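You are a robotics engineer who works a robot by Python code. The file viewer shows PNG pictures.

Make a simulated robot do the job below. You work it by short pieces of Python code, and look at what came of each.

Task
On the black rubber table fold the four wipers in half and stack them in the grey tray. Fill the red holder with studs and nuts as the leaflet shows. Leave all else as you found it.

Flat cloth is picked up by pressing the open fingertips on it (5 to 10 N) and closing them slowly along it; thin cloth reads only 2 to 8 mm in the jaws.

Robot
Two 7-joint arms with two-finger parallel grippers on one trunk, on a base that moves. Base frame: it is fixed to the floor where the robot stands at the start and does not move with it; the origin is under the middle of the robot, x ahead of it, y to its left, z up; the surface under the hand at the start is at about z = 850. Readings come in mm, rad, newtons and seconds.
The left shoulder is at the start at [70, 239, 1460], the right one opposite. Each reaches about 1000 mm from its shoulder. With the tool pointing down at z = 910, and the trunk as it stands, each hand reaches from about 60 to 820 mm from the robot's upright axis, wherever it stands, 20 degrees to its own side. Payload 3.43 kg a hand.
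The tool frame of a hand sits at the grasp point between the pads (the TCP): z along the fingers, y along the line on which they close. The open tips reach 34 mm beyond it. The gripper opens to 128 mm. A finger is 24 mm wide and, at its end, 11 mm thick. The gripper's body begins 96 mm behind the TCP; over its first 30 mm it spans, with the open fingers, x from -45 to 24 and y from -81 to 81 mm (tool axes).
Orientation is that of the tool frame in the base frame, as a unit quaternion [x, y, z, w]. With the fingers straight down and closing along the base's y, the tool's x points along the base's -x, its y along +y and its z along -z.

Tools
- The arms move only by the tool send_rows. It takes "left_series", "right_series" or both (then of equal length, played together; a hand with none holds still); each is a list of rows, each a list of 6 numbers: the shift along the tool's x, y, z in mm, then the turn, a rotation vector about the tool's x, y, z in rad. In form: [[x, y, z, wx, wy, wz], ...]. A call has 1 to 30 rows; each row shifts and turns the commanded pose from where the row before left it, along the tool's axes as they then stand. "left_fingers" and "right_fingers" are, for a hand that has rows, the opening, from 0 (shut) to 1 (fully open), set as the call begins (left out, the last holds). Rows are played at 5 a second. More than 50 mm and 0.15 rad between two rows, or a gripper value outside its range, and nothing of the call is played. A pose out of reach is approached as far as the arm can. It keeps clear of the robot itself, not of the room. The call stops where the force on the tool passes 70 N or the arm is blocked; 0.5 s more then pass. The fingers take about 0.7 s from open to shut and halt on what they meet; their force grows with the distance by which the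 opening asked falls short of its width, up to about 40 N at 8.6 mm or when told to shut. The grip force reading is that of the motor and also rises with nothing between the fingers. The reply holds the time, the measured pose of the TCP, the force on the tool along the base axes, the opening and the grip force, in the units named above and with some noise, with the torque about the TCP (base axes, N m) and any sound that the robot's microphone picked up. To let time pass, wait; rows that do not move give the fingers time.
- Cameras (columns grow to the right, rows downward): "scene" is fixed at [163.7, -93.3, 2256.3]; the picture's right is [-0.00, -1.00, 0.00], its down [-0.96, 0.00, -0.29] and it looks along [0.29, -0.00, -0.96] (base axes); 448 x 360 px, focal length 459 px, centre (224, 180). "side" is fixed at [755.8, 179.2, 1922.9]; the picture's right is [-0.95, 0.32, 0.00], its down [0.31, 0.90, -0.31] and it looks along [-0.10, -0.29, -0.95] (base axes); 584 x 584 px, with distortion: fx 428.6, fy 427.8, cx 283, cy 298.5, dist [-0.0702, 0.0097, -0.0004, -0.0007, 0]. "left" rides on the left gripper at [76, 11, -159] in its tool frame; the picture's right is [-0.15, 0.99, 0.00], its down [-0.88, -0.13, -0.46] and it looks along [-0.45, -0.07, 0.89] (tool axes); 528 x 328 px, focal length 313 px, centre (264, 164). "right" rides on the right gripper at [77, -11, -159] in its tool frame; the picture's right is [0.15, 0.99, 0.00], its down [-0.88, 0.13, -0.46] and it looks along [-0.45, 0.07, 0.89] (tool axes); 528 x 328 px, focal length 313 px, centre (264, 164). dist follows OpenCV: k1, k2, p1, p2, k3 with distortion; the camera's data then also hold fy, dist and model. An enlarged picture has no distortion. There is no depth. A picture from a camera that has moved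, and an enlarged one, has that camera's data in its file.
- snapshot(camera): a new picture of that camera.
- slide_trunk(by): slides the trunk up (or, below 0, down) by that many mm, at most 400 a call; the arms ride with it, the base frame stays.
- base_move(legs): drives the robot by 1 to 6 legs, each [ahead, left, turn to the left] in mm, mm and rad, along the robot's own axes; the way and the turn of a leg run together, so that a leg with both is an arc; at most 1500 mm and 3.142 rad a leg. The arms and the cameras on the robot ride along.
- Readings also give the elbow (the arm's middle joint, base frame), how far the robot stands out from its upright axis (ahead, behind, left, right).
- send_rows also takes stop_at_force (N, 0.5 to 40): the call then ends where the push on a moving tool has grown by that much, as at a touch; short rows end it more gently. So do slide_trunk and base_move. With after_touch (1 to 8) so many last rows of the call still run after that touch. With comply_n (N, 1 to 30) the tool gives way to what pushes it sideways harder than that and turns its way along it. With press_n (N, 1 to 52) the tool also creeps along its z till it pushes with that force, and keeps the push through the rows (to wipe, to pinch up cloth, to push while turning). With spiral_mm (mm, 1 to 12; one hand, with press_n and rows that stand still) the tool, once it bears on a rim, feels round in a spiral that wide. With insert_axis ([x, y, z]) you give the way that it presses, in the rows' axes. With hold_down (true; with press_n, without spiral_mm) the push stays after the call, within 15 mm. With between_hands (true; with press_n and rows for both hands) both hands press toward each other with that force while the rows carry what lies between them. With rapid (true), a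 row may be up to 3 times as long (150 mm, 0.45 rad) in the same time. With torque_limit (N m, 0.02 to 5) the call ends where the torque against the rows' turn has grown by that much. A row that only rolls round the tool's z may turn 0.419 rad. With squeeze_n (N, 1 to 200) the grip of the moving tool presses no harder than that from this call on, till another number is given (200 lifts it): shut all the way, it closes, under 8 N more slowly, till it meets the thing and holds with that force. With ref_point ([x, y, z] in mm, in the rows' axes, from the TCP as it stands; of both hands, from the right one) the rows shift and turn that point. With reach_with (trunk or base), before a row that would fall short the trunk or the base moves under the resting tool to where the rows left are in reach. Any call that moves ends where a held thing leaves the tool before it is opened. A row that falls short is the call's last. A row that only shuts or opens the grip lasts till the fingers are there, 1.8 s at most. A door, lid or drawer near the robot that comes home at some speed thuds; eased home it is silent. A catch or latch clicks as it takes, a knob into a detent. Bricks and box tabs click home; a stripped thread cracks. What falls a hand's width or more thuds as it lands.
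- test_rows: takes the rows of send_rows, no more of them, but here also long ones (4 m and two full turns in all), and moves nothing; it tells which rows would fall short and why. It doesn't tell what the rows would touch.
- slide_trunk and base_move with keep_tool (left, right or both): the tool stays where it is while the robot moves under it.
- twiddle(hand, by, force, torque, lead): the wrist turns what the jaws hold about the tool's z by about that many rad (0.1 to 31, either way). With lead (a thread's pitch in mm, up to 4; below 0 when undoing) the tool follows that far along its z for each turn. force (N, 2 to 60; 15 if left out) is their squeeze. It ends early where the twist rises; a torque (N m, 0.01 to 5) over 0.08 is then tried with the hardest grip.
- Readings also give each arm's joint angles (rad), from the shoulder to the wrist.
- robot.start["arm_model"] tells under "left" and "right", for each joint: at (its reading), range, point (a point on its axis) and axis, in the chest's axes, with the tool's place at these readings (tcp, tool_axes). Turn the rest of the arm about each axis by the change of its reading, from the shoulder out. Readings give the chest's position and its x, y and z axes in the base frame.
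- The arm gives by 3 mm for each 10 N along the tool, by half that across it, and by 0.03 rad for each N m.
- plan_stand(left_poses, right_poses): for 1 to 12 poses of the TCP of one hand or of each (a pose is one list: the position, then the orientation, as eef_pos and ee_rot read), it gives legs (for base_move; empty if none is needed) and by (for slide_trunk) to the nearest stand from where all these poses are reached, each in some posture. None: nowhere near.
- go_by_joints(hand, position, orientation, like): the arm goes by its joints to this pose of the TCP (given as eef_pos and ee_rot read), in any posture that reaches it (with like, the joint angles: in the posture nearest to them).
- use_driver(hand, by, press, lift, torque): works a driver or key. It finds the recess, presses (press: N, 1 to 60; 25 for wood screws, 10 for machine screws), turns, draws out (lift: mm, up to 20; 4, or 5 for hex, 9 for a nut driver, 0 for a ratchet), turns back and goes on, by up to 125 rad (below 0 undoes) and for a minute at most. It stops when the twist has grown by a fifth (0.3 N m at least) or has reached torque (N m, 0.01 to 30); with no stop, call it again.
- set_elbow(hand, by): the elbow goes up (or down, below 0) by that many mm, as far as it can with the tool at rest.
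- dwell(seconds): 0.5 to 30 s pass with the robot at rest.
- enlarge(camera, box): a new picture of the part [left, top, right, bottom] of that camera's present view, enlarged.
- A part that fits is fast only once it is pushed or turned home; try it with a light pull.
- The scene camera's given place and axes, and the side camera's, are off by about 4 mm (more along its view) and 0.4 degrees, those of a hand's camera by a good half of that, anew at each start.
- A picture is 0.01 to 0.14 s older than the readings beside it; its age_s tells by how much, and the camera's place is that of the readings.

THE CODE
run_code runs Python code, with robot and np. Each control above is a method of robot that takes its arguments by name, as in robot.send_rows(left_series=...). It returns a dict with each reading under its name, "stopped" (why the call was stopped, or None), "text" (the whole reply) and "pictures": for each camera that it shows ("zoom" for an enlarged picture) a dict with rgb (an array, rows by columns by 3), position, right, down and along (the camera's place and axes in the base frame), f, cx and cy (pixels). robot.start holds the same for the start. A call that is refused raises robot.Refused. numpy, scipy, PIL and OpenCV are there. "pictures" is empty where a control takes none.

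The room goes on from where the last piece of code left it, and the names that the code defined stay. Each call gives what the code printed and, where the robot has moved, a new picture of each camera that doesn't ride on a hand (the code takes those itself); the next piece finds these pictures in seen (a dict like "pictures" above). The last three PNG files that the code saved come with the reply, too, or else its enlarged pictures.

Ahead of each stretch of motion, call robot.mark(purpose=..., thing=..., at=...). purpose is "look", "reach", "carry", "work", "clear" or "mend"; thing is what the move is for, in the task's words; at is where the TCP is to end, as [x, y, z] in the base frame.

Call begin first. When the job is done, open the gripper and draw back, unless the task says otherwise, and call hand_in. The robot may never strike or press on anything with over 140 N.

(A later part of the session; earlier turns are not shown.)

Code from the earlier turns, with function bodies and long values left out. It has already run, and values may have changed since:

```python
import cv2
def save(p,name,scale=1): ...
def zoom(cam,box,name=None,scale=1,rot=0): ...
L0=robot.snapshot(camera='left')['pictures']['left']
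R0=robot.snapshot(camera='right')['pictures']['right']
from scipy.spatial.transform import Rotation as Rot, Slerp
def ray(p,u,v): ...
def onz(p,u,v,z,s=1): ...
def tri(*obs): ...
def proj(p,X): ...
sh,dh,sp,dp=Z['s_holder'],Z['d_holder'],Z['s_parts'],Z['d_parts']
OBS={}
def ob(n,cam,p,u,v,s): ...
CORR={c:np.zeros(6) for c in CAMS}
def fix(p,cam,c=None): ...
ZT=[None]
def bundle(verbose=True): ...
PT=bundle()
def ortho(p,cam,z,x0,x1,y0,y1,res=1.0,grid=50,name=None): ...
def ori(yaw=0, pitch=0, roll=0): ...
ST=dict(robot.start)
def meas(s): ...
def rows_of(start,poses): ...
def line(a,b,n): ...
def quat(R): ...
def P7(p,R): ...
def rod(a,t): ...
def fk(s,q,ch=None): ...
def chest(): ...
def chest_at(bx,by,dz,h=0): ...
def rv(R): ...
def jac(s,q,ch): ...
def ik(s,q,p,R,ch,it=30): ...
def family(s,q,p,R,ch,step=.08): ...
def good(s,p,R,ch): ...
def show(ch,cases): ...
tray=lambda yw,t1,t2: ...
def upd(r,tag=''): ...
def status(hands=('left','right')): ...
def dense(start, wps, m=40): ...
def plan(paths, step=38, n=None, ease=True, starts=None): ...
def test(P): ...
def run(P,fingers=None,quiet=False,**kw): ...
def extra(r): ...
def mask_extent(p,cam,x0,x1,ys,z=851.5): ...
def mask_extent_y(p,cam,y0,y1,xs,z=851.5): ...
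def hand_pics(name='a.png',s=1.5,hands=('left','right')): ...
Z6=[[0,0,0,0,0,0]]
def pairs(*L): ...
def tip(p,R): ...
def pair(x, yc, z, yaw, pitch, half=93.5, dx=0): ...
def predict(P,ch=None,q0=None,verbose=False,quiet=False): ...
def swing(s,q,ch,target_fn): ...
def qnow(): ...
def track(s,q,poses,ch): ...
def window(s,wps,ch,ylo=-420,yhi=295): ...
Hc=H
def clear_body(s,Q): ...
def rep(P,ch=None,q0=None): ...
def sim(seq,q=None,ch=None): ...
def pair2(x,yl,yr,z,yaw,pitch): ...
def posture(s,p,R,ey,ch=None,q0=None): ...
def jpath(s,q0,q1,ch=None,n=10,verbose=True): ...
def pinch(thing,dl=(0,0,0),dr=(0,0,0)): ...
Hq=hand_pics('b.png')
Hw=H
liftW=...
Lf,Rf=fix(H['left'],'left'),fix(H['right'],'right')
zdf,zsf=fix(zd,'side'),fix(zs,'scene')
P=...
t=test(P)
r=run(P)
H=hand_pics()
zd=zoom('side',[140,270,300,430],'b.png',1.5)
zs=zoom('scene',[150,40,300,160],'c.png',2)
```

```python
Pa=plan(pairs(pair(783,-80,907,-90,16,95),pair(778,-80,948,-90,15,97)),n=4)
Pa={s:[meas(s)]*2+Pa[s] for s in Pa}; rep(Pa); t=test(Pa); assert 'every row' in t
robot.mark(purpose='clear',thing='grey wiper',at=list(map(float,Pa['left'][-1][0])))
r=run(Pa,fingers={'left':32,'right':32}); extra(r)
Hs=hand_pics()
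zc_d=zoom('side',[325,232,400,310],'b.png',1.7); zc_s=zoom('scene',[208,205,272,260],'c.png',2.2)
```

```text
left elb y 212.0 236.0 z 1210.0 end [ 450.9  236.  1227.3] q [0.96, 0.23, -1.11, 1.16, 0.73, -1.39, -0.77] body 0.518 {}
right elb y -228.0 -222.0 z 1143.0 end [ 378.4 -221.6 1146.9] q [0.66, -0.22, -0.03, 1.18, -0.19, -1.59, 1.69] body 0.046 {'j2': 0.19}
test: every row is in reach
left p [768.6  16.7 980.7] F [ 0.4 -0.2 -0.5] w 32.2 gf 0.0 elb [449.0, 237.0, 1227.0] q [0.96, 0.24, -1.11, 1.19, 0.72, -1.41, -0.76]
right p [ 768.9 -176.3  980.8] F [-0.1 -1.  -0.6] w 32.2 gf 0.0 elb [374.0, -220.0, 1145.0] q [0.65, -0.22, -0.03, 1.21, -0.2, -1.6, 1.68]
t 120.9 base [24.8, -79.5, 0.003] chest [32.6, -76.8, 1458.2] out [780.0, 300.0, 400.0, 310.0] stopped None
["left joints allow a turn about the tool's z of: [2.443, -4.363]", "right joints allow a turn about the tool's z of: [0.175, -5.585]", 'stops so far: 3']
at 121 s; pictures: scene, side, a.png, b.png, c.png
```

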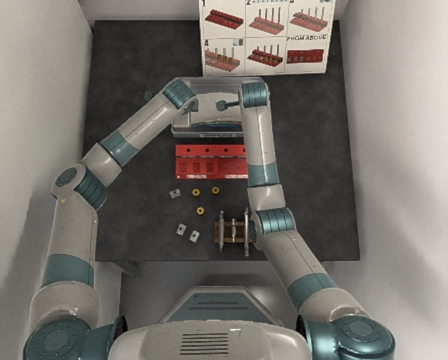

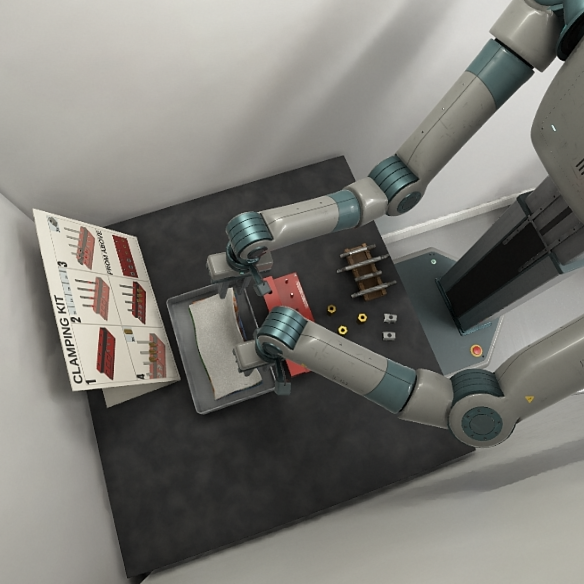

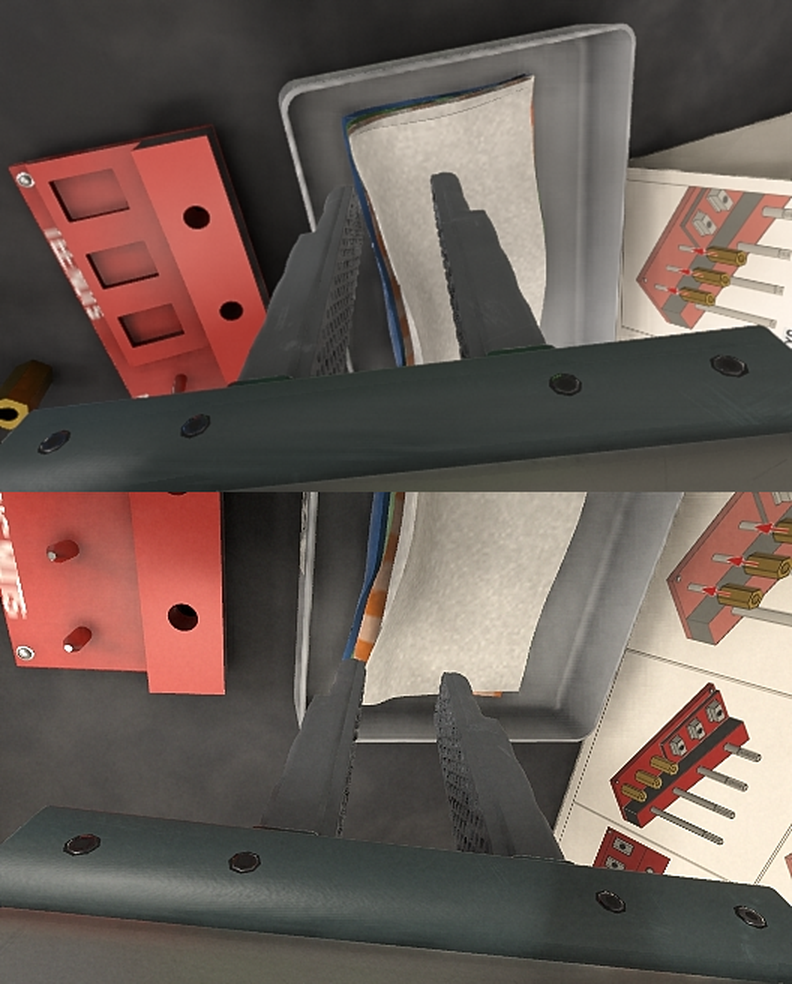

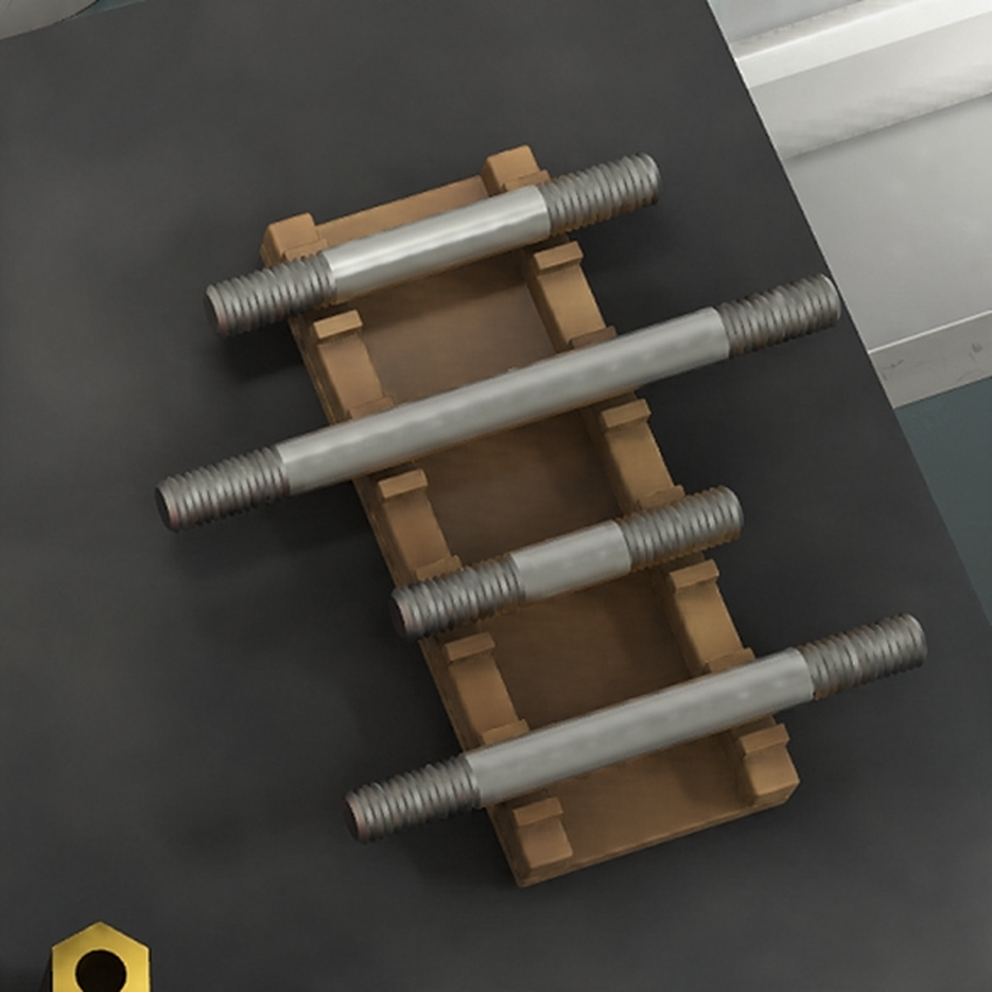

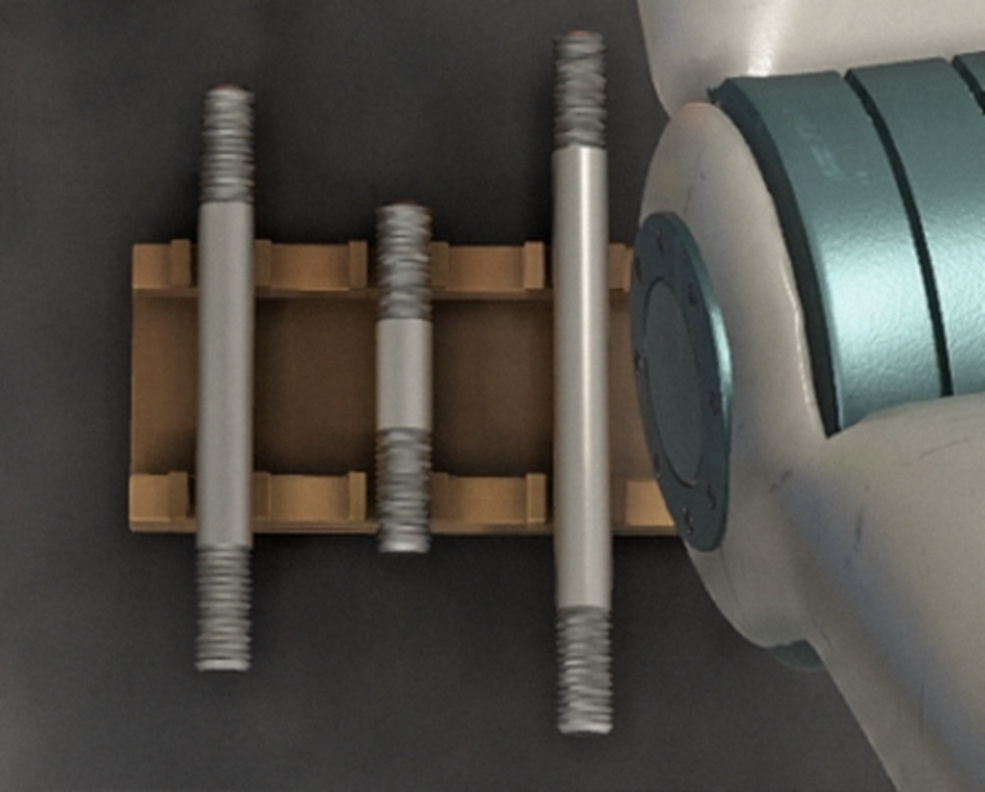

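```python
from scipy import ndimage as ndi
def find_hole(p,cam,P0,r=11,res=.1,dark=True):
    im=ortho(p,cam,P0[2],P0[0]-r,P0[0]+r,P0[1]-r,P0[1]+r,res,0).astype(float)[...,0]
    g=cv2.GaussianBlur(im,(0,0),2); n=g.shape[0]
    yy,xx=np.mgrid[:n,:g.shape[1]]; rr=np.hypot(yy-n/2,xx-n/2)*res
    hi=np.median(g[(rr>r-1.5)&(rr<r)]); lo=np.median(g[rr<3])
    if hi-lo<40: return None
    lab,k=ndi.label(g<(hi*.55+lo*.45)); l=lab[n//2,n//2]
    if l==0: return None
    m=ndi.binary_fill_holes(lab==l); c=ndi.center_of_mass(m); d=2*np.sqrt(m.sum()/np.pi)*res
    X=np.array([P0[0]+r-(c[0]+.5)*res,P0[1]+r-(c[1]+.5)*res,P0[2]])
    return X,d,proj(fix(p,cam),X)[0]
pics=[('scene',sh),('side',dh),('left',Hs['left']),('right',Hs['right']),('left',Hq['left']),('right',Hq['right']),('left',Hc['left']),('right',Hc['right']),('left',L0),('right',R0),('left',H['left']),('right',H['right'])]
for n in('h75','h100','h125','h150'):
    new=[]
    for k,(c,p) in enumerate(pics):
        uv=proj(fix(p,c),PT[n])[0]; h,w=p['rgb'].shape[:2]
        if not(12<uv[0]<w-12 and 12<uv[1]<h-12): continue
        f=find_hole(p,c,PT[n])
        if f and 11<f[1]<15: new.append((c,p,*f[2])); print(n,k,c,f[0],round(f[1],1))
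    OBS[n]=new
ZT[0]=850.3
PT=bundle(False); print(CORR)
for n in('h75','h100','h125','h150','peg1','peg2','peg3','screwL','screwR','ln1','ln2','ln3','t1','t2','t3'): print(n,PT[n],[ (c,np.round(proj(fix(p,c),PT[n])[0]-[u,v],1).tolist()) for c,p,u,v in OBS[n]])
```

```text
h75 0 scene [681.1  12.9 886.7] 13.0
h75 1 side [681.2  13.3 886.7] 13.3
h75 2 left [683.   12.6 886.7] 13.0
h75 4 left [683.   12.8 886.7] 12.9
h75 6 left [682.6  11.3 886.7] 12.9
h75 8 left [681.8  13.4 886.7] 12.5
h75 10 left [683.1  12.8 886.7] 13.0
h100 0 scene [681.2 -46.9 886.3] 13.0
h100 1 side [681.2 -46.7 886.3] 13.4
h100 2 left [683.  -47.7 886.3] 12.8
h100 4 left [683.  -47.2 886.3] 12.8
h100 7 right [680.4 -49.5 886.3] 13.1
h125 0 scene [ 681.1 -106.8  886.5] 13.0
h125 1 side [ 681.2 -106.5  886.5] 13.4
h125 7 right [ 680.5 -109.2  886.5] 13.0
h125 9 right [ 681.5 -106.5  886.5] 13.0
h150 0 scene [ 681.1 -166.6  886.4] 13.0
h150 1 side [ 681.2 -166.5  886.4] 13.4
h150 3 right [ 684.9 -168.7  886.4] 13.4
h150 5 right [ 684.2 -168.9  886.4] 13.3
h150 7 right [ 680.6 -168.8  886.4] 13.3
h150 11 right [ 684.8 -169.1  886.4] 13.3
{'scene': array([ 2. , -0.3, -6.1, -0.4,  3.6,  1.1]), 'side': array([-1. , -0.4,  0.9,  1.4, -7.8,  1.4]), 'left': array([-0. , -1.1, -1. ,  0.8,  0.1,  2.7]), 'right': array([-2. ,  1.3, -1.7, -1.7, -1. ,  3. ])}
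h75 [682.4  11.9 886.5] [('scene', [-0.4, -0.0]), ('side', [-0.2, -0.0]), ('left', [-0.1, -0.2]), ('left', [0.1, 0.2]), ('left', [0.2, -0.1]), ('left', [-0.4, -0.5]), ('left', [0.0, 0.0])]
h100 [682.3 -48.3 886.4] [('scene', [-0.2, 0.0]), ('side', [-0.2, -0.1]), ('left', [-0.2, -0.3]), ('left', [-0.1, 0.2]), ('right', [0.1, -0.0])]
h125 [ 682.2 -108.3  886.6] [('scene', [-0.1, -0.1]), ('side', [-0.1, -0.1]), ('right', [0.1, 0.1]), ('right', [0.0, -0.2])]
h150 [ 682.2 -168.5  886.6] [('scene', [0.1, -0.2]), ('side', [-0.1, -0.1]), ('right', [-0.4, 0.1]), ('right', [0.8, -0.0]), ('right', [0.2, -0.1]), ('right', [-0.3, -0.4])]
peg1 [ 630.2 -104.4  882.4] [('scene', [0.1, 0.0]), ('side', [0.3, 0.1]), ('right', [-0.2, 0.5])]
peg2 [ 630.  -146.4  882.1] [('scene', [0.5, 0.3]), ('side', [0.0, 0.2]), ('right', [0.2, 0.5])]
peg3 [ 629.8 -188.7  882.2] [('scene', [0.4, 0.3]), ('side', [0.1, 0.2]), ('right', [0.1, 0.6])]
screwL [602.7  43.6 859.1] [('scene', [0.1, -0.1]), ('side', [0.0, 0.1]), ('left', [-0.1, -0.1])]
screwR [ 602.5 -200.4  859.4] [('scene', [0.3, -0.2]), ('side', [0.1, 0.2]), ('right', [0.1, -0.1])]
ln1 [542.7 -14.2 887.8] [('scene', [0.1, -0.1]), ('side', [0.1, 0.1])]
ln2 [549.3 -75.4 888.3] [('scene', [-0.1, 0.0]), ('side', [-0.1, -0.0])]
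ln3 [484.  -28.6 887.6] [('scene', [0.0, -0.0]), ('side', [0.0, 0.0])]
t1 [547.9  53.3 868. ] [('scene', [0.3, 0.1]), ('side', [0.5, -0.0]), ('left', [0.2, 1.2])]
t2 [432.4  33.  869.6] [('scene', [0.3, -0.1]), ('side', [0.1, 0.1])]
t3 [409.9  -9.4 868.6] [('scene', [0.1, -0.1]), ('side', [0.1, 0.1])]
at 121 s; pictures: none, as the robot has not moved
```

```python
cs,cd=fix(zc_s,'scene'),fix(zc_d,'side'); spf,dpf=fix(sp,'scene'),fix(dp,'side')
T=lambda a,b:tri((cs,*a,2.2),(cd,*b,1.7))
print('far rail far-left top',T((133,245),(527,873)),' near-left',T((133,289),(571,857)))
print('near rail far-left top',T((130,477),(757,795)),' near-left',T((130,520),(799,783)))
print('lug far',T((171,241),(519,826)),T((171,285),(562,812)))
print('lug near',T((169,473),(746,753)),T((169,517),(789,740)))
print('125 j',T((227,203),(474,780)),T((225,546),(808,673)))
print('75 j',T((404,320),(517,578)),T((404,429),(624,545)))
print('150 j',T((581,148),(283,469)),T((584,607),(723,332)))
print('100 j',tri((spf,785,387,2),(cd,331,274,1.7)),tri((spf,787,519,2),(cd,545,209,1.7)))
a=ortho(zc_d,'side',873,335,505,-235,-55,0.25,10); b=ortho(sp,'scene',873,335,505,-235,-55,0.25,10)
save(a,'a.png',1.3); save(b,'b.png',1.3)
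c=ortho(Hw['left'],'left',873,335,505,-235,-55,0.25,10); save(c,'c.png',1.3)
```

```text
far rail far-left top (array([453.9, -73.2, 862.7]), [0.2, 0.2])  near-left (array([444.2, -73.3, 863.2]), [0.3, 0.3])
near rail far-left top (array([403.3, -72.8, 864.6]), [0.4, 0.4])  near-left (array([394.1, -72.7, 864.3]), [0.2, 0.2])
lug far (array([453.4, -81.5, 869.1]), [0.3, 0.3]) (array([443.9, -81.5, 868.8]), [0.3, 0.3])
lug near (array([403.3, -81.1, 868.9]), [0.2, 0.2]) (array([393.9, -80.9, 868.8]), [0.1, 0.1])
125 j (array([460.2, -93. , 874.5]), [0.4, 0.4]) (array([386.6, -92.3, 874.1]), [0.5, 0.5])
75 j (array([ 434.9, -130.8,  873.9]), [0.1, 0.1]) (array([ 411.4, -130.5,  874.1]), [0.3, 0.3])
150 j (array([ 472. , -169.1,  874.6]), [0.3, 0.3]) (array([ 373.5, -167.9,  874.3]), [0.3, 0.3])
100 j (array([ 446.6, -206.8,  875.2]), [0.4, 0.4]) (array([ 397.7, -206.5,  873.5]), [0.3, 0.3])
at 121 s; pictures: a.png, b.png, c.png
```

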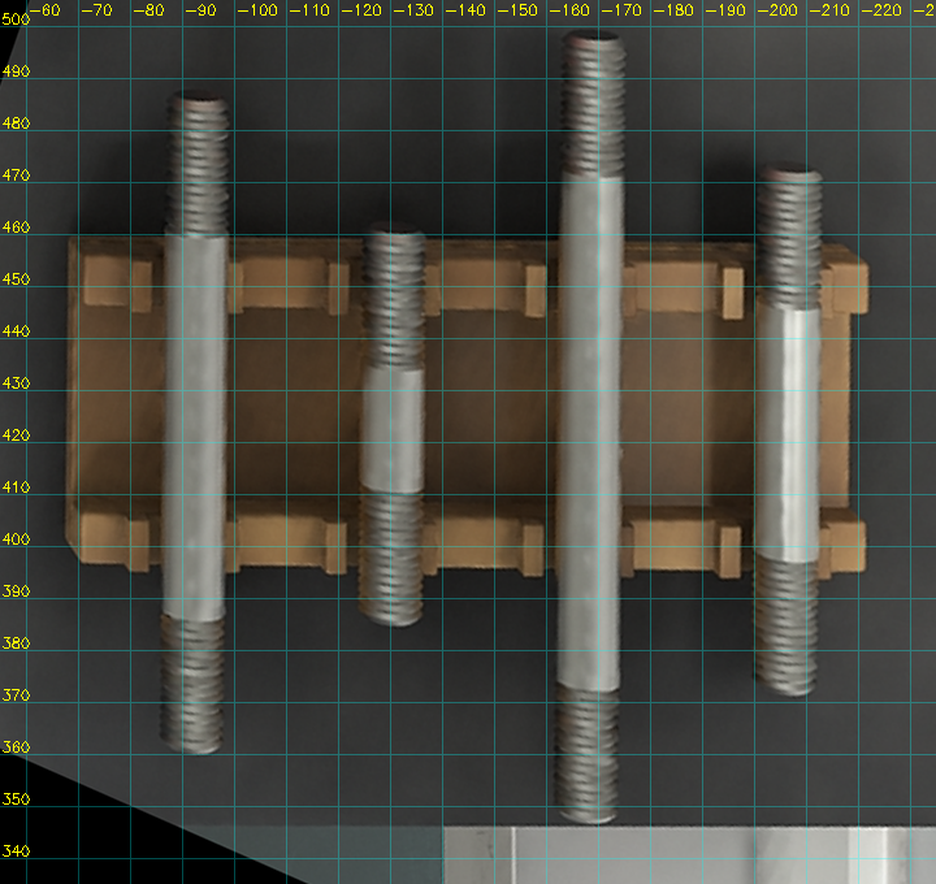

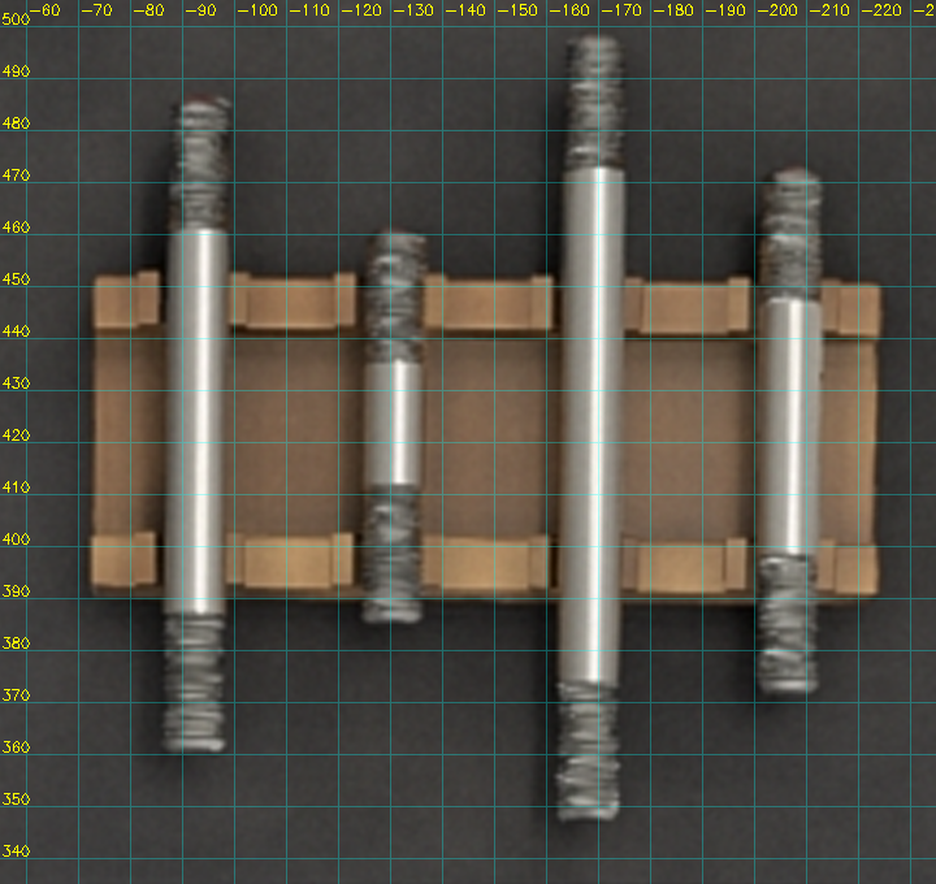

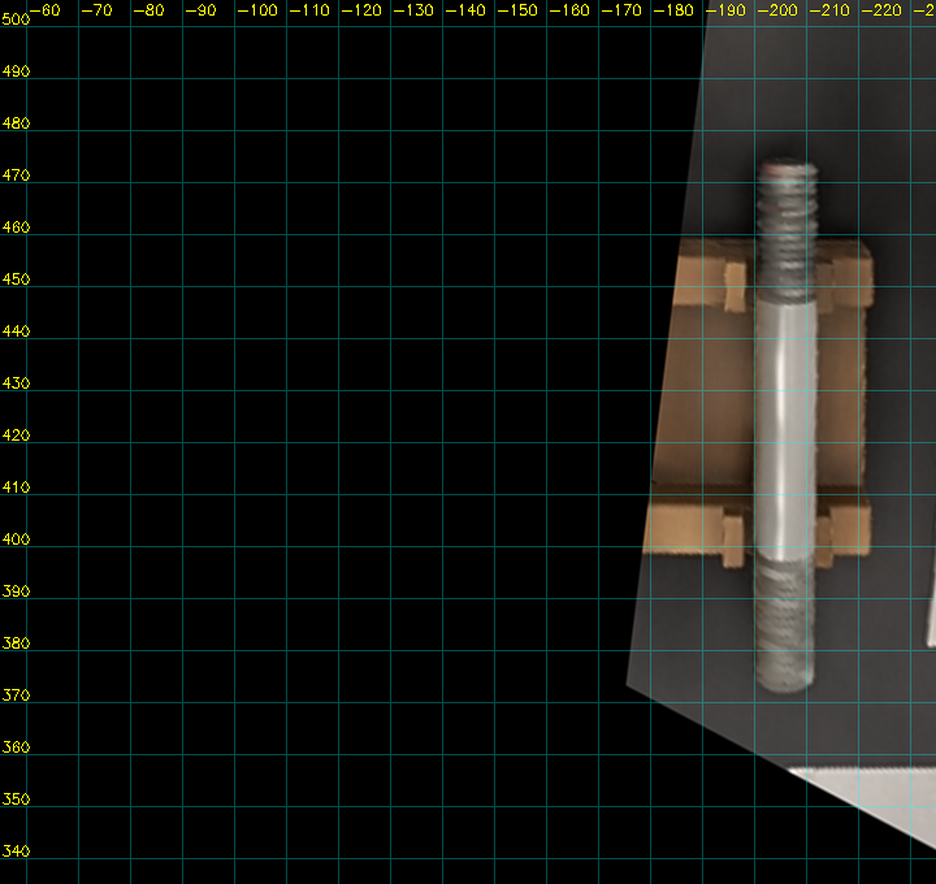

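```python
def Rz(d): return rod(np.array([0,0,1.]),np.radians(d))
def Rg(tilt=45,head=-0.55): return Rz(head)@ori(180,tilt)      # grip: fingers forward-down, camera on top
def Ri(head=0,tilt=45): return Rz(head)@ori(0,90-tilt)           # insert: camera below
print(Rg().T@np.array([1,0,0]),Ri(30).T@np.array([0,0,-1]))
def allposts(s,p,R,ch):
    out=[]
    for q7 in(-2.5,0,2.5):
        for q5 in(0,1.2,-1.2):
            q0=np.array([.3,.2,-.5,1.7,q5,-1.3,q7]); 
            for q in family(s,q0,np.array(p,float),R,ch,.12):
                if not any(np.abs(q-o).max()<.07 for o in out): out.append(q)
    return out
def listp(s,p,R,ch,ylo=-435,yhi=300):
    A=[q for q in allposts(s,p,R,ch) if clear_body(s,q)>0 and ylo<fk(s,q,ch)[2][3][1]<yhi and abs(q[2])<1.9]
    A.sort(key=lambda q:(round(q[6]/2),q[2]))
    for q in A[::2]: print('     ',np.round(q,2).tolist(),fk(s,q,ch)[2][3])
for ch in(chest(),chest_at(-60,-40,0)):
    print('chest',ch[0])
    for y in(-92.6,-206.6):
        print(' grip',y); listp('right',*tip([427,y,869],Rg()),ch)
    for y in(12,-168):
        print(' insert',y); listp('right',*tip([686,y,930],Ri(25)),ch)
```

```text
[ 0.7 -0.   0.7] [0.7 0.  0.7]
chest [  32.6  -76.8 1458.2]
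 grip -92.6
      [0.52, 0.33, -1.79, 1.99, -0.33, -1.73, -1.39] [ 298.3 -421.4 1094. ]
      [0.34, 0.34, -1.58, 1.99, -0.45, -1.65, -1.58] [ 237.9 -428.8 1068.9]
      [0.23, 0.34, -1.44, 1.99, -0.51, -1.59, -1.71] [ 195.5 -426.4 1055.6]
      [0.11, 0.32, -1.3, 1.99, -0.57, -1.51, -1.83] [ 152.3 -418.  1045.3]
      [-0.11, 0.22, -1.02, 1.99, -0.67, -1.34, -2.07] [  66.4 -382.2 1035.6]
      [-0.31, 0.07, -0.77, 1.99, -0.72, -1.15, -2.31] [ -10.4 -321.6 1043.1]
      [-0.46, -0.13, -0.54, 1.99, -0.72, -0.94, -2.58] [ -65.9 -242.5 1068.2]
 grip -206.6
      [-0.35, 0.31, -0.66, 2.13, -0.54, -1.1, -2.3] [ -18.1 -427.7 1060.8]
      [-0.42, 0.21, -0.54, 2.13, -0.52, -1.02, -2.45] [ -47.5 -388.9 1061.3]
      [-0.47, 0.1, -0.43, 2.13, -0.48, -0.95, -2.6] [ -70.8 -346.7 1064.9]
      [-0.52, -0.01, -0.33, 2.13, -0.43, -0.89, -2.77] [ -87.3 -302.9 1071.3]
      [-0.55, -0.12, -0.24, 2.13, -0.36, -0.83, -2.94] [ -97.  -259.4 1079.9]
 insert 12
      [0.71, 0.23, -1.31, 1.58, 0.12, -1.06, 0.97] [ 381.8 -379.6 1142.9]
      [0.61, 0.19, -1.16, 1.58, 0.09, -1.07, 0.82] [ 353.2 -366.7 1117.1]
      [0.52, 0.14, -1.01, 1.58, 0.05, -1.08, 0.67] [ 324.  -347.9 1094.9]
      [0.43, 0.08, -0.87, 1.58, 0.02, -1.09, 0.51] [ 294.9 -323.4 1077. ]
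      [0.35, 0.0, -0.73, 1.58, -0.02, -1.09, 0.36] [ 266.9 -293.6 1064.3]
      [0.28, -0.09, -0.59, 1.58, -0.06, -1.08, 0.2] [ 241.  -259.5 1057.5]
      [1.08, 0.22, -1.85, 1.58, 0.21, -0.99, 1.48] [ 468.2 -378.  1250.1]
      [0.98, 0.24, -1.69, 1.58, 0.19, -1.01, 1.33] [ 446.5 -385.8 1217.7]
      [0.87, 0.25, -1.54, 1.58, 0.16, -1.03, 1.19] [ 422.1 -387.8 1186.4]
      [0.76, 0.24, -1.39, 1.58, 0.14, -1.05, 1.04] [ 395.7 -383.8 1156.8]
 insert -168
      [0.24, 0.28, -0.51, 1.77, 0.27, -1.06, 0.15] [ 226.6 -418.7 1062.3]
      [0.19, 0.18, -0.38, 1.77, 0.25, -1.09, -0.01] [ 209.4 -379.1 1048.9]
      [0.16, 0.07, -0.25, 1.77, 0.23, -1.13, -0.17] [ 196.  -335.5 1041. ]
      [0.14, -0.05, -0.12, 1.77, 0.21, -1.16, -0.32] [ 187.3 -289.4 1039.3]
      [0.13, -0.17, 0.01, 1.77, 0.18, -1.19, -0.48] [ 183.7 -242.6 1044. ]
chest [ -56.   -43.  1459.5]
 grip -92.6
      [0.76, 0.38, -1.89, 1.92, -0.13, -1.57, -1.27] [ 284.3 -410.9 1157.7]
      [0.65, 0.4, -1.74, 1.92, -0.2, -1.55, -1.4] [ 250.  -420.5 1133.6]
      [0.53, 0.41, -1.59, 1.92, -0.26, -1.52, -1.53] [ 213.9 -424.2 1111.2]
      [0.41, 0.41, -1.44, 1.92, -0.32, -1.48, -1.66] [ 176.4 -422.1 1090.8]
      [0.3, 0.39, -1.29, 1.92, -0.37, -1.43, -1.78] [ 137.9 -414.  1072.8]
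      [0.18, 0.35, -1.15, 1.92, -0.42, -1.38, -1.91] [  98.9 -399.8 1057.4]
      [0.08, 0.29, -1.0, 1.92, -0.46, -1.32, -2.05] [  60.2 -379.2 1045.2]
      [-0.11, 0.14, -0.73, 1.92, -0.52, -1.18, -2.32] [ -11.6 -319.3 1032.8]
      [-0.18, 0.04, -0.61, 1.92, -0.53, -1.1, -2.46] [ -42.  -281.3 1033.5]
      [-0.25, -0.06, -0.49, 1.92, -0.54, -1.03, -2.61] [ -66.8 -239.6 1039.2]
 grip -206.6
      [-0.14, 0.38, -0.64, 2.03, -0.34, -1.11, -2.3] [ -21.1 -424.2 1056.2]
      [-0.21, 0.29, -0.51, 2.03, -0.33, -1.06, -2.45] [ -48.5 -386.9 1047.7]
      [-0.26, 0.18, -0.39, 2.03, -0.3, -1.01, -2.62] [ -71.  -345.2 1042.8]
      [-0.3, 0.07, -0.28, 2.03, -0.27, -0.97, -2.79] [ -87.6 -300.7 1041.9]
      [-0.33, -0.05, -0.18, 2.03, -0.23, -0.94, -2.96] [ -97.9 -255.  1044.7]
 insert 12
      [0.9, 0.24, -1.44, 1.33, 0.31, -0.83, 0.98] [ 343.9 -350.4 1201.1]
      [0.81, 0.22, -1.28, 1.33, 0.28, -0.87, 0.83] [ 323.1 -343.3 1174.6]
      [0.72, 0.18, -1.12, 1.33, 0.25, -0.9, 0.69] [ 301.3 -330.8 1150. ]
      [0.64, 0.14, -0.96, 1.33, 0.21, -0.93, 0.54] [ 279.2 -313.  1128.4]
      [0.56, 0.07, -0.8, 1.33, 0.17, -0.95, 0.39] [ 257.4 -290.  1110.4]
      [0.5, 0.0, -0.65, 1.33, 0.13, -0.97, 0.24] [ 236.7 -262.3 1096.9]
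      [0.44, -0.08, -0.5, 1.33, 0.08, -0.98, 0.09] [ 217.9 -230.8 1088.7]
      [0.4, -0.17, -0.35, 1.33, 0.03, -0.99, -0.06] [ 201.8 -196.5 1086.1]
      [1.08, 0.23, -1.76, 1.33, 0.34, -0.76, 1.28] [ 381.1 -348.5 1257.6]
      [0.99, 0.24, -1.6, 1.33, 0.33, -0.8, 1.13] [ 363.4 -352.1 1229. ]
 insert -168
      [0.5, 0.39, -0.71, 1.49, 0.45, -0.88, 0.22] [ 225.3 -426.5 1119.1]
      [0.44, 0.31, -0.56, 1.49, 0.43, -0.94, 0.08] [ 210.1 -397.6 1099.3]
      [0.39, 0.22, -0.41, 1.49, 0.4, -0.99, -0.06] [ 197.2 -363.8 1083.3]
      [0.35, 0.12, -0.26, 1.49, 0.36, -1.04, -0.21] [ 187.3 -326.  1072.3]
      [0.33, 0.02, -0.11, 1.49, 0.31, -1.08, -0.35] [ 181.2 -285.6 1067. ]
      [0.33, -0.09, 0.03, 1.49, 0.26, -1.12, -0.5] [ 179.  -244.2 1067.7]
at 121 s; pictures: none, as the robot has not moved
```

```python
def posture(s,p,R,ey,q0,ch=None):
    ch=ch or chest(); q0=np.array(q0,float)
    F=family(s,q0,np.array(p,float),R,ch,.03)
    return min(F,key=lambda q:abs(fk(s,q,ch)[2][3][1]-ey)+60*np.linalg.norm((q-q0)[[0,2,4]]))
pl,Rl=tip([590,200,960],ori(-15,14)); ql=posture('left',pl,Rl,205,[.2,.1,-.1,1.8,0,-1.8,0]); print(np.round(ql,2).tolist()); jpath('left',ST['left_joint angles'],ql,n=8)
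STUD={75:(423.2,-130.6),100:(422.2,-206.6),125:(423.4,-92.6),150:(422.8,-168.5)}
pg,Rgp=tip([423,-130.6,912],Rg()); qg=posture('right',pg,Rgp,-378,[-.15,.2,-.9,2.05,-.65,-1.3,-2.15]); print(np.round(qg,2).tolist()); jpath('right',ST['right_joint angles'],qg,n=10)
```

```text
[0.25, 0.09, 0.01, 1.94, 0.1, -1.95, -0.24]
  tip [773.6  18.6 950.2] elb [ 449.1  239.3 1225.7] hand y -30.0 117.0 zmin 1054.0 body 0.59 j6 -1.41
  tip [754.3  -1.9 956.3] elb [ 430.4  233.5 1197.9] hand y -42.0 109.0 zmin 1059.0 body 0.55 j6 -1.48
  tip [738.4  -8.7 964.6] elb [ 409.2  228.2 1171.4] hand y -42.0 111.0 zmin 1066.0 body 0.50 j6 -1.54
  tip [724.4  -1.5 972.6] elb [ 385.4  223.3 1146.4] hand y -37.0 123.0 zmin 1074.0 body 0.46 j6 -1.61
  tip [709.9  19.1 978. ] elb [ 359.2  218.8 1123.2] hand y -25.0 143.0 zmin 1080.0 body 0.41 j6 -1.68
  tip [692.1  51.9 979.5] elb [ 330.7  214.7 1102. ] hand y -3.0 169.0 zmin 1083.0 body 0.37 j6 -1.75
  tip [668.   94.9 976.5] elb [ 299.9  210.8 1083. ] hand y 29.0 198.0 zmin 1084.0 body 0.32 j6 -1.81
  tip [634.7 145.4 969.5] elb [ 266.9  207.1 1066.5] hand y 69.0 235.0 zmin 1081.0 body 0.28 j6 -1.88
  tip [590. 200. 960.] elb [ 232.1  203.4 1052.6] hand y 116.0 284.0 zmin 1075.0 body 0.26 j6 -1.95
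[-0.26, 0.2, -0.84, 2.17, -0.64, -1.31, -2.3]
  tip [ 774.6 -176.2  951.9] elb [ 374.7 -218.2 1144.7] hand y -222.0 -75.0 zmin 1056.0 body 0.04 j6 -1.60
  tip [ 758.3 -202.5  934.4] elb [ 346.9 -233.6 1118.2] hand y -246.0 -82.0 zmin 1032.0 body 0.05 j6 -1.57
  tip [ 738.  -220.4  920.6] elb [ 316.1 -249.2 1094.5] hand y -276.0 -105.0 zmin 1021.0 body 0.07 j6 -1.54
  tip [ 713.9 -229.9  909.9] elb [ 282.7 -264.9 1074.1] hand y -282.0 -119.0 zmin 1003.0 body 0.08 j6 -1.51
  tip [ 685.7 -231.3  901.7] elb [ 247.1 -280.7 1057.3] hand y -279.0 -116.0 zmin 971.0 body 0.12 j6 -1.49
  tip [ 653.2 -225.3  895.7] elb [ 209.6 -296.6 1044.3] hand y -266.0 -120.0 zmin 950.0 body 0.16 j6 -1.46
  tip [ 616.  -213.1  891.9] elb [ 170.7 -312.7 1035.4] hand y -268.0 -133.0 zmin 940.0 body 0.20 j6 -1.43
  tip [ 574.  -195.9  890.9] elb [ 130.9 -328.9 1030.6] hand y -258.0 -120.0 zmin 932.0 body 0.24 j6 -1.40
  tip [ 527.5 -175.3  893.3] elb [  90.8 -345.1 1030.3] hand y -242.0 -86.0 zmin 938.0 body 0.29 j6 -1.37
  tip [ 476.8 -153.1  900. ] elb [  50.8 -361.5 1034.3] hand y -225.0 -58.0 zmin 957.0 body 0.33 j6 -1.34
  tip [ 423.  -130.8  911.9] elb [  11.5 -378.  1042.7] hand y -211.0 -49.0 zmin 981.0 body 0.37 j6 -1.31
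at 121 s; pictures: none, as the robot has not moved
```

```python
def goj(s,p,R,q,tag=''):
    r=upd(robot.go_by_joints(hand=s,position=list(map(float,p)),orientation=quat(R),like=list(map(float,q))),tag); status((s,)); extra(r); return r
pl,Rl=tip([600,200,950],ori(-20,22)); ql=posture('left',pl,Rl,200,[.2,.1,-.1,1.8,0,-1.8,0]); print(np.round(ql,2).tolist()); jpath('left',ST['left_joint angles'],ql,n=4)
pg,Rgp=tip([423,-130.6,950],Rg()); qg=posture('right',pg,Rgp,-380,[-.15,.2,-.9,2.05,-.65,-1.3,-2.15]); print(np.round(qg,2).tolist()); jpath('right',ST['right_joint angles'],qg,n=8)
robot.mark(purpose='clear',thing='wipers',at=list(map(float,pl)))
goj('left',pl,Rl,ql)
robot.mark(purpose='reach',thing='75 mm stud',at=list(map(float,tip([425,-130.6,869],Rg())[0])))
r=goj('right',pg,Rgp,qg)
H=hand_pics(hands=('right',),s=2)
zst=zoom('side',[150,270,300,420],'b.png',1.5)
```

```text
[0.17, 0.08, 0.03, 1.98, 0.08, -1.77, -0.35]
  tip [773.6  18.6 950.2] elb [ 449.1  239.3 1225.7] hand y -30.0 117.0 zmin 1054.0 body 0.59 j6 -1.41
  tip [738.1 -21.2 960. ] elb [ 403.7  226.7 1165.2] hand y -49.0 105.0 zmin 1058.0 body 0.49 j6 -1.50
  tip [712.6   1.1 971.9] elb [ 346.1  215.9 1112.9] hand y -32.0 136.0 zmin 1066.0 body 0.39 j6 -1.59
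  tip [675.7  81.  968.6] elb [ 277.6  206.4 1071.2] hand y 24.0 195.0 zmin 1064.0 body 0.29 j6 -1.68
  tip [599.9 200.  949.9] elb [ 199.7  197.6 1042.6] hand y 116.0 284.0 zmin 1052.0 body 0.25 j6 -1.77
[-0.21, 0.21, -0.88, 2.27, -0.63, -1.44, -2.32]
  tip [ 774.6 -176.2  951.9] elb [ 374.7 -218.2 1144.7] hand y -222.0 -75.0 zmin 1056.0 body 0.04 j6 -1.60
  tip [ 754.8 -207.1  938.5] elb [ 341.7 -237.8 1113.4] hand y -255.0 -85.0 zmin 1035.0 body 0.06 j6 -1.58
  tip [ 728.6 -224.   929.9] elb [ 304.4 -257.7 1086.3] hand y -280.0 -116.0 zmin 1035.0 body 0.08 j6 -1.56
  tip [ 695.7 -227.5  924.6] elb [ 263.4 -277.8 1064. ] hand y -276.0 -113.0 zmin 999.0 body 0.11 j6 -1.54
  tip [ 655.6 -219.5  921.9] elb [ 219.5 -298.1 1047. ] hand y -260.0 -114.0 zmin 975.0 body 0.16 j6 -1.52
  tip [ 607.8 -202.5  921.7] elb [ 173.5 -318.6 1035.9] hand y -258.0 -122.0 zmin 966.0 body 0.22 j6 -1.50
  tip [ 552.3 -179.7  925.3] elb [ 126.1 -339.3 1030.8] hand y -247.0 -100.0 zmin 966.0 body 0.27 j6 -1.48
  tip [ 490.  -154.7  934.1] elb [  78.4 -360.2 1032. ] hand y -222.0 -60.0 zmin 987.0 body 0.33 j6 -1.46
  tip [ 422.9 -130.8  950. ] elb [  31.2 -381.3 1039.6] hand y -211.0 -49.0 zmin 1019.0 body 0.38 j6 -1.44
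left p [587.  200.5 981.7] F [ 0.7 -0.1  0. ] w 32.2 gf 0.0 elb [197.0, 203.0, 1043.0] q [0.16, 0.09, 0.02, 2.0, 0.1, -1.77, -0.33]
t 124.0 base [24.8, -79.5, 0.003] chest [31.2, -76.7, 1458.2] out [780.0, 300.0, 340.0, 310.0] stopped None
['stops so far: 3']
right p [ 399.1 -130.8  974.4] F [ 1.  -3.  -0.9] w 32.2 gf 0.0 elb [35.0, -385.0, 1039.0] q [-0.2, 0.22, -0.9, 2.27, -0.63, -1.46, -2.31]
t 129.9 base [24.8, -79.5, 0.003] chest [28.4, -77.2, 1458.2] out [590.0, 300.0, 340.0, 390.0] stopped None
['stops so far: 3']
at 130 s; pictures: scene, side, a.png, b.png
```

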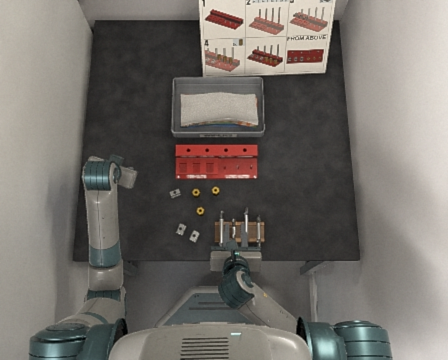

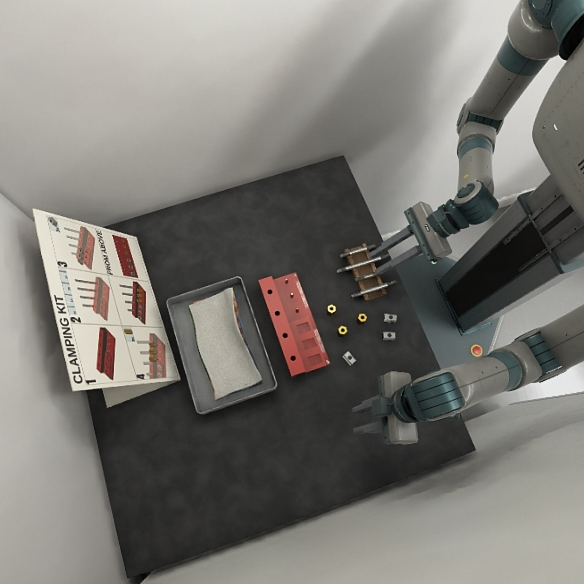

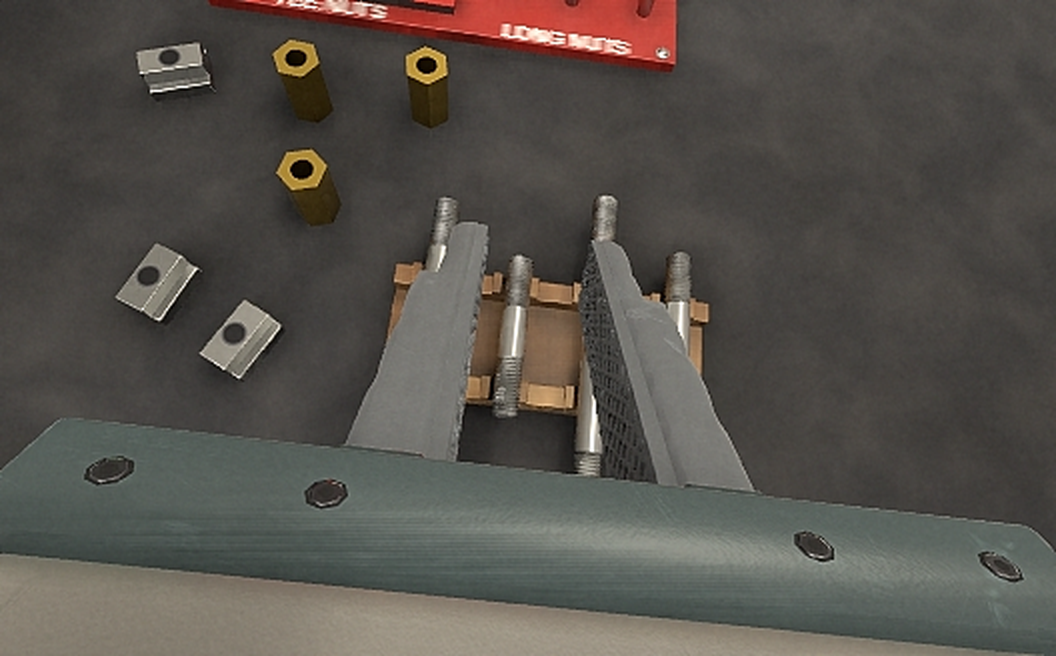

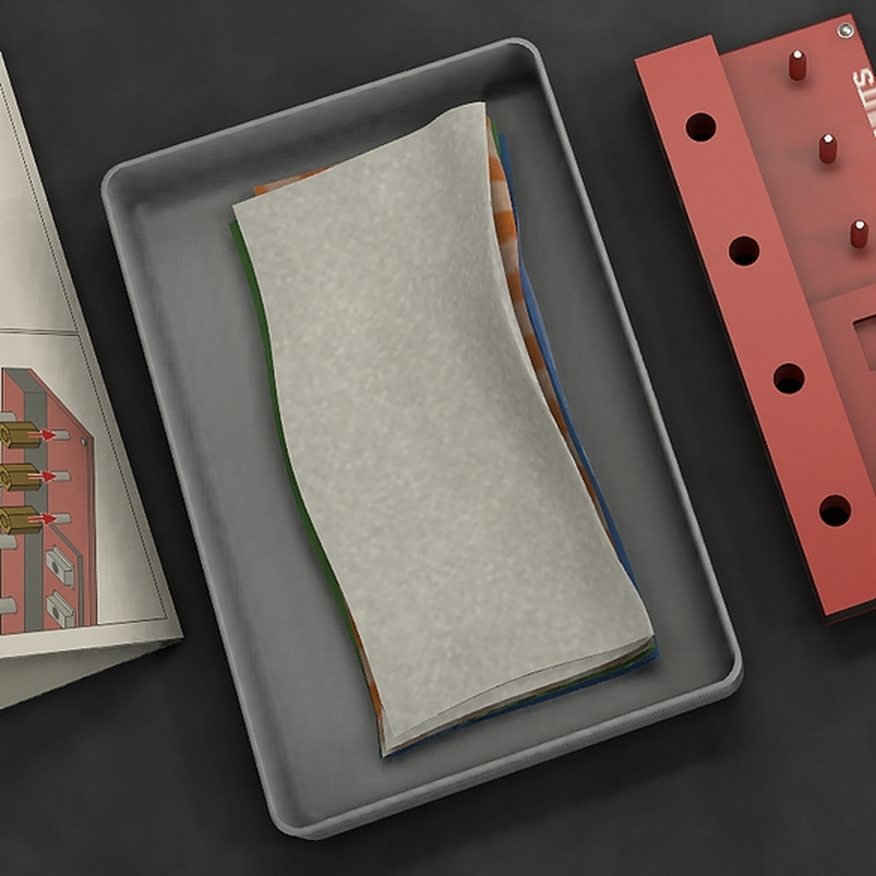

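```python
Hg=H['right']
ortho(Hg,'right',874.3,335,505,-235,-55,0.2,10,'a.png')
for n,u,v in[('ln1',297,58),('ln2',427,64),('ln3',302,169),('t1',169,57),('t2',148,276),('t3',233,333),('screwR',663,53)]:
    print(n,onz(fix(Hg,'right'),u,v,PT[n][2],2),PT[n]); ob(n,'right',Hg,u,v,2)
zs2=zoom('scene',[170,70,270,150],'b.png',2)
print('stack near-right corner',tri((fix(zst,'side'),485,102,1.5),(fix(Hs['right'],'right'),364,705-492,1.5)))
```

```text
ln1 [541.8 -14.5 887.8] [542.7 -14.2 887.8]
ln2 [548.7 -75.1 888.3] [549.3 -75.4 888.3]
ln3 [483.5 -28.3 887.6] [484.  -28.6 887.6]
t1 [547.2  54.5 868. ] [547.9  53.3 868. ]
t2 [430.8  32.6 869.6] [432.4  33.  869.6]
t3 [409.6  -8.7 868.6] [409.9  -9.4 868.6]
screwR [ 603.  -199.7  859.4] [ 602.5 -200.4  859.4]
stack near-right corner (array([ 768.9, -197.3,  921.4]), [0.5, 0.5])
at 130 s; pictures: a.png, b.png
```

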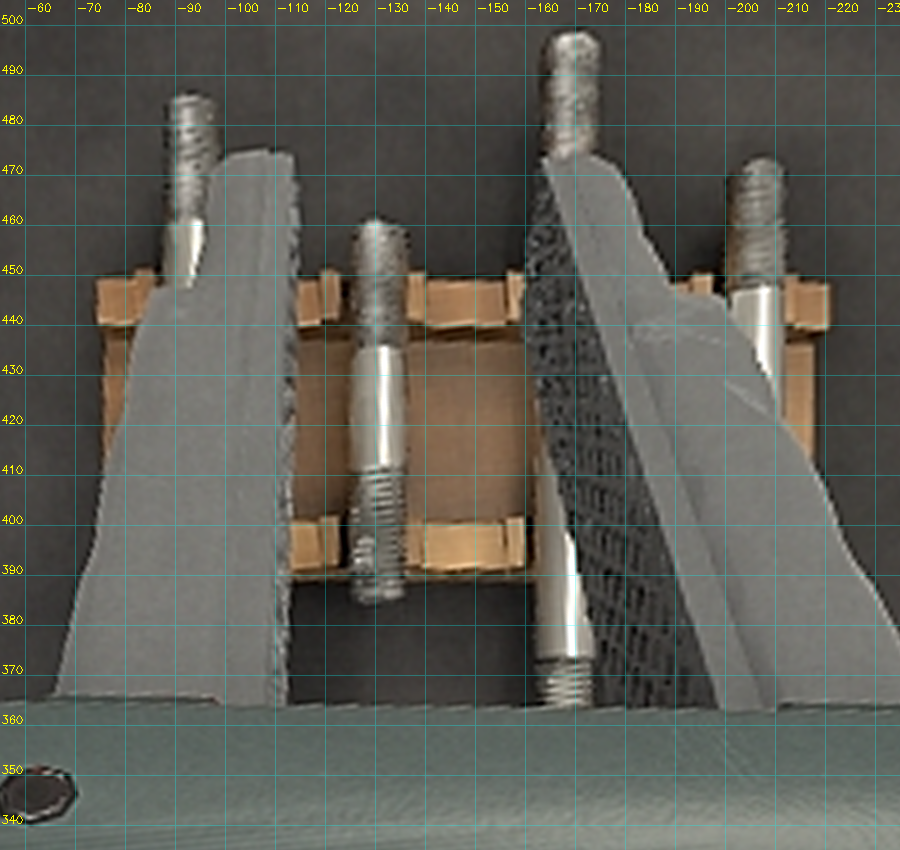

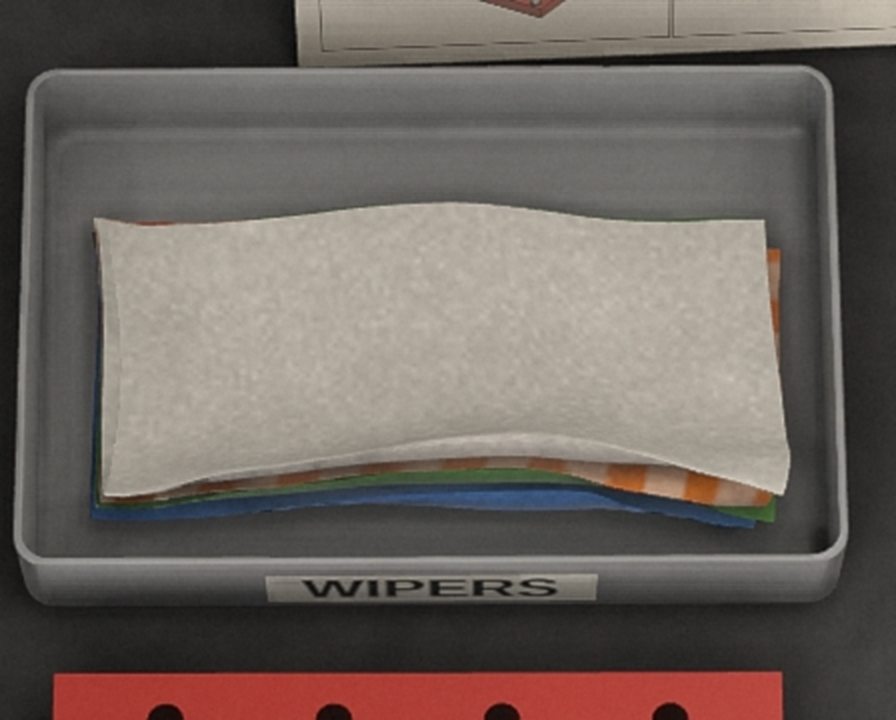

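```python
a,b=fix(zs2,'scene'),fix(zst,'side')
for n,u,v in[('top near R',(785,494),(485,102)),('top far R',(765,220),(233,205)),('top near L',(108,494),(654,634)),('top far L',(94,217),(391,737)),('blue near R',(754,528),(505,134)),('orange far R',(780,250),(254,186))]:
    print(n,tri((a,*u,2),(b,*v,1.5)))
# fold edge: match the two silhouettes
def edge3d(e1,e2):
    out=[]
    e2d=np.array([np.interp(np.linspace(0,len(e2)-1,300),np.arange(len(e2)),np.array(e2)[:,k]) for k in(0,1)]).T
    for u in e1:
        R_=[tri((a,*u,2),(b,*v,1.5)) for v in e2d]; i=np.argmin([sum(r[1]) for r in R_]); out.append(R_[i][0])
    return np.array(out)
print(edge3d([(180,488),(280,463),(400,441),(500,433),(600,444),(700,470)],[(485,102),(490,170),(493,240),(503,295),(530,375),(562,455),(600,540),(630,595),(654,634)]))
```

```text
top near R (array([ 769.4, -211.3,  886.4]), [0.3, 0.3])
top far R (array([ 890.3, -208.6,  866.5]), [0.1, 0.1])
top near L (array([770.8,  35.1, 884.4]), [0.8, 0.8])
top far L (array([885.4,  41.3, 881. ]), [1.3, 1.3])
blue near R (array([ 765.4, -201.6,  865. ]), [0.1, 0.1])
orange far R (array([ 879. , -214.4,  864.7]), [0.3, 0.3])
[[ 776.4    8.8  877.8]
 [ 781.9  -28.3  887.8]
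 [ 785.6  -72.1  898.4]
 [ 786.8 -108.1  902.2]
 [ 784.1 -144.2  898.2]
 [ 775.3 -180.4  895.2]]
at 130 s; pictures: none, as the robot has not moved
```

```python
def one(s,*wps,**kw): return plan({s:list(wps)},**kw)
def grip(s,w=0,n=3,**kw):
    r=upd(robot.send_rows(**{s+'_series':Z6*n,s+'_fingers':w/128},**kw)); status((s,)); extra(r); return r
P=one('right',tip([425,-130.6,869],Rg()),step=20); rep(P); t=test(P); assert 'every row' in t
r=run(P,fingers={'right':25}); extra(r)
H=hand_pics(hands=('right',),s=2)
print(Rot.from_matrix(meas('right')[1]@Rg().T).as_rotvec(degrees=True), meas('right')[0]+34*meas('right')[1][:,2])
```

```text
right elb y -397.0 -387.0 z 1039.0 end [  29.  -397.  1042.1] q [-0.21, 0.25, -0.89, 2.04, -0.64, -1.25, -2.16] body 0.395 {'j4': 0.26}
test: every row is in reach
right p [ 400.5 -130.2  893.6] F [ 0.5 -2.5 -0.9] w 25.2 gf 0.1 elb [30.0, -399.0, 1042.0] q [-0.21, 0.25, -0.9, 2.05, -0.66, -1.26, -2.15]
t 131.7 base [24.8, -79.5, 0.003] chest [28.5, -77.3, 1458.2] out [590.0, 300.0, 340.0, 400.0] stopped None
["right joints allow a turn about the tool's z of: [1.571, -2.443]", 'stops so far: 3']
[ 0.1 -0.  -0.2] [ 424.6 -130.5  869.6]
at 132 s; pictures: scene, side, a.png
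```

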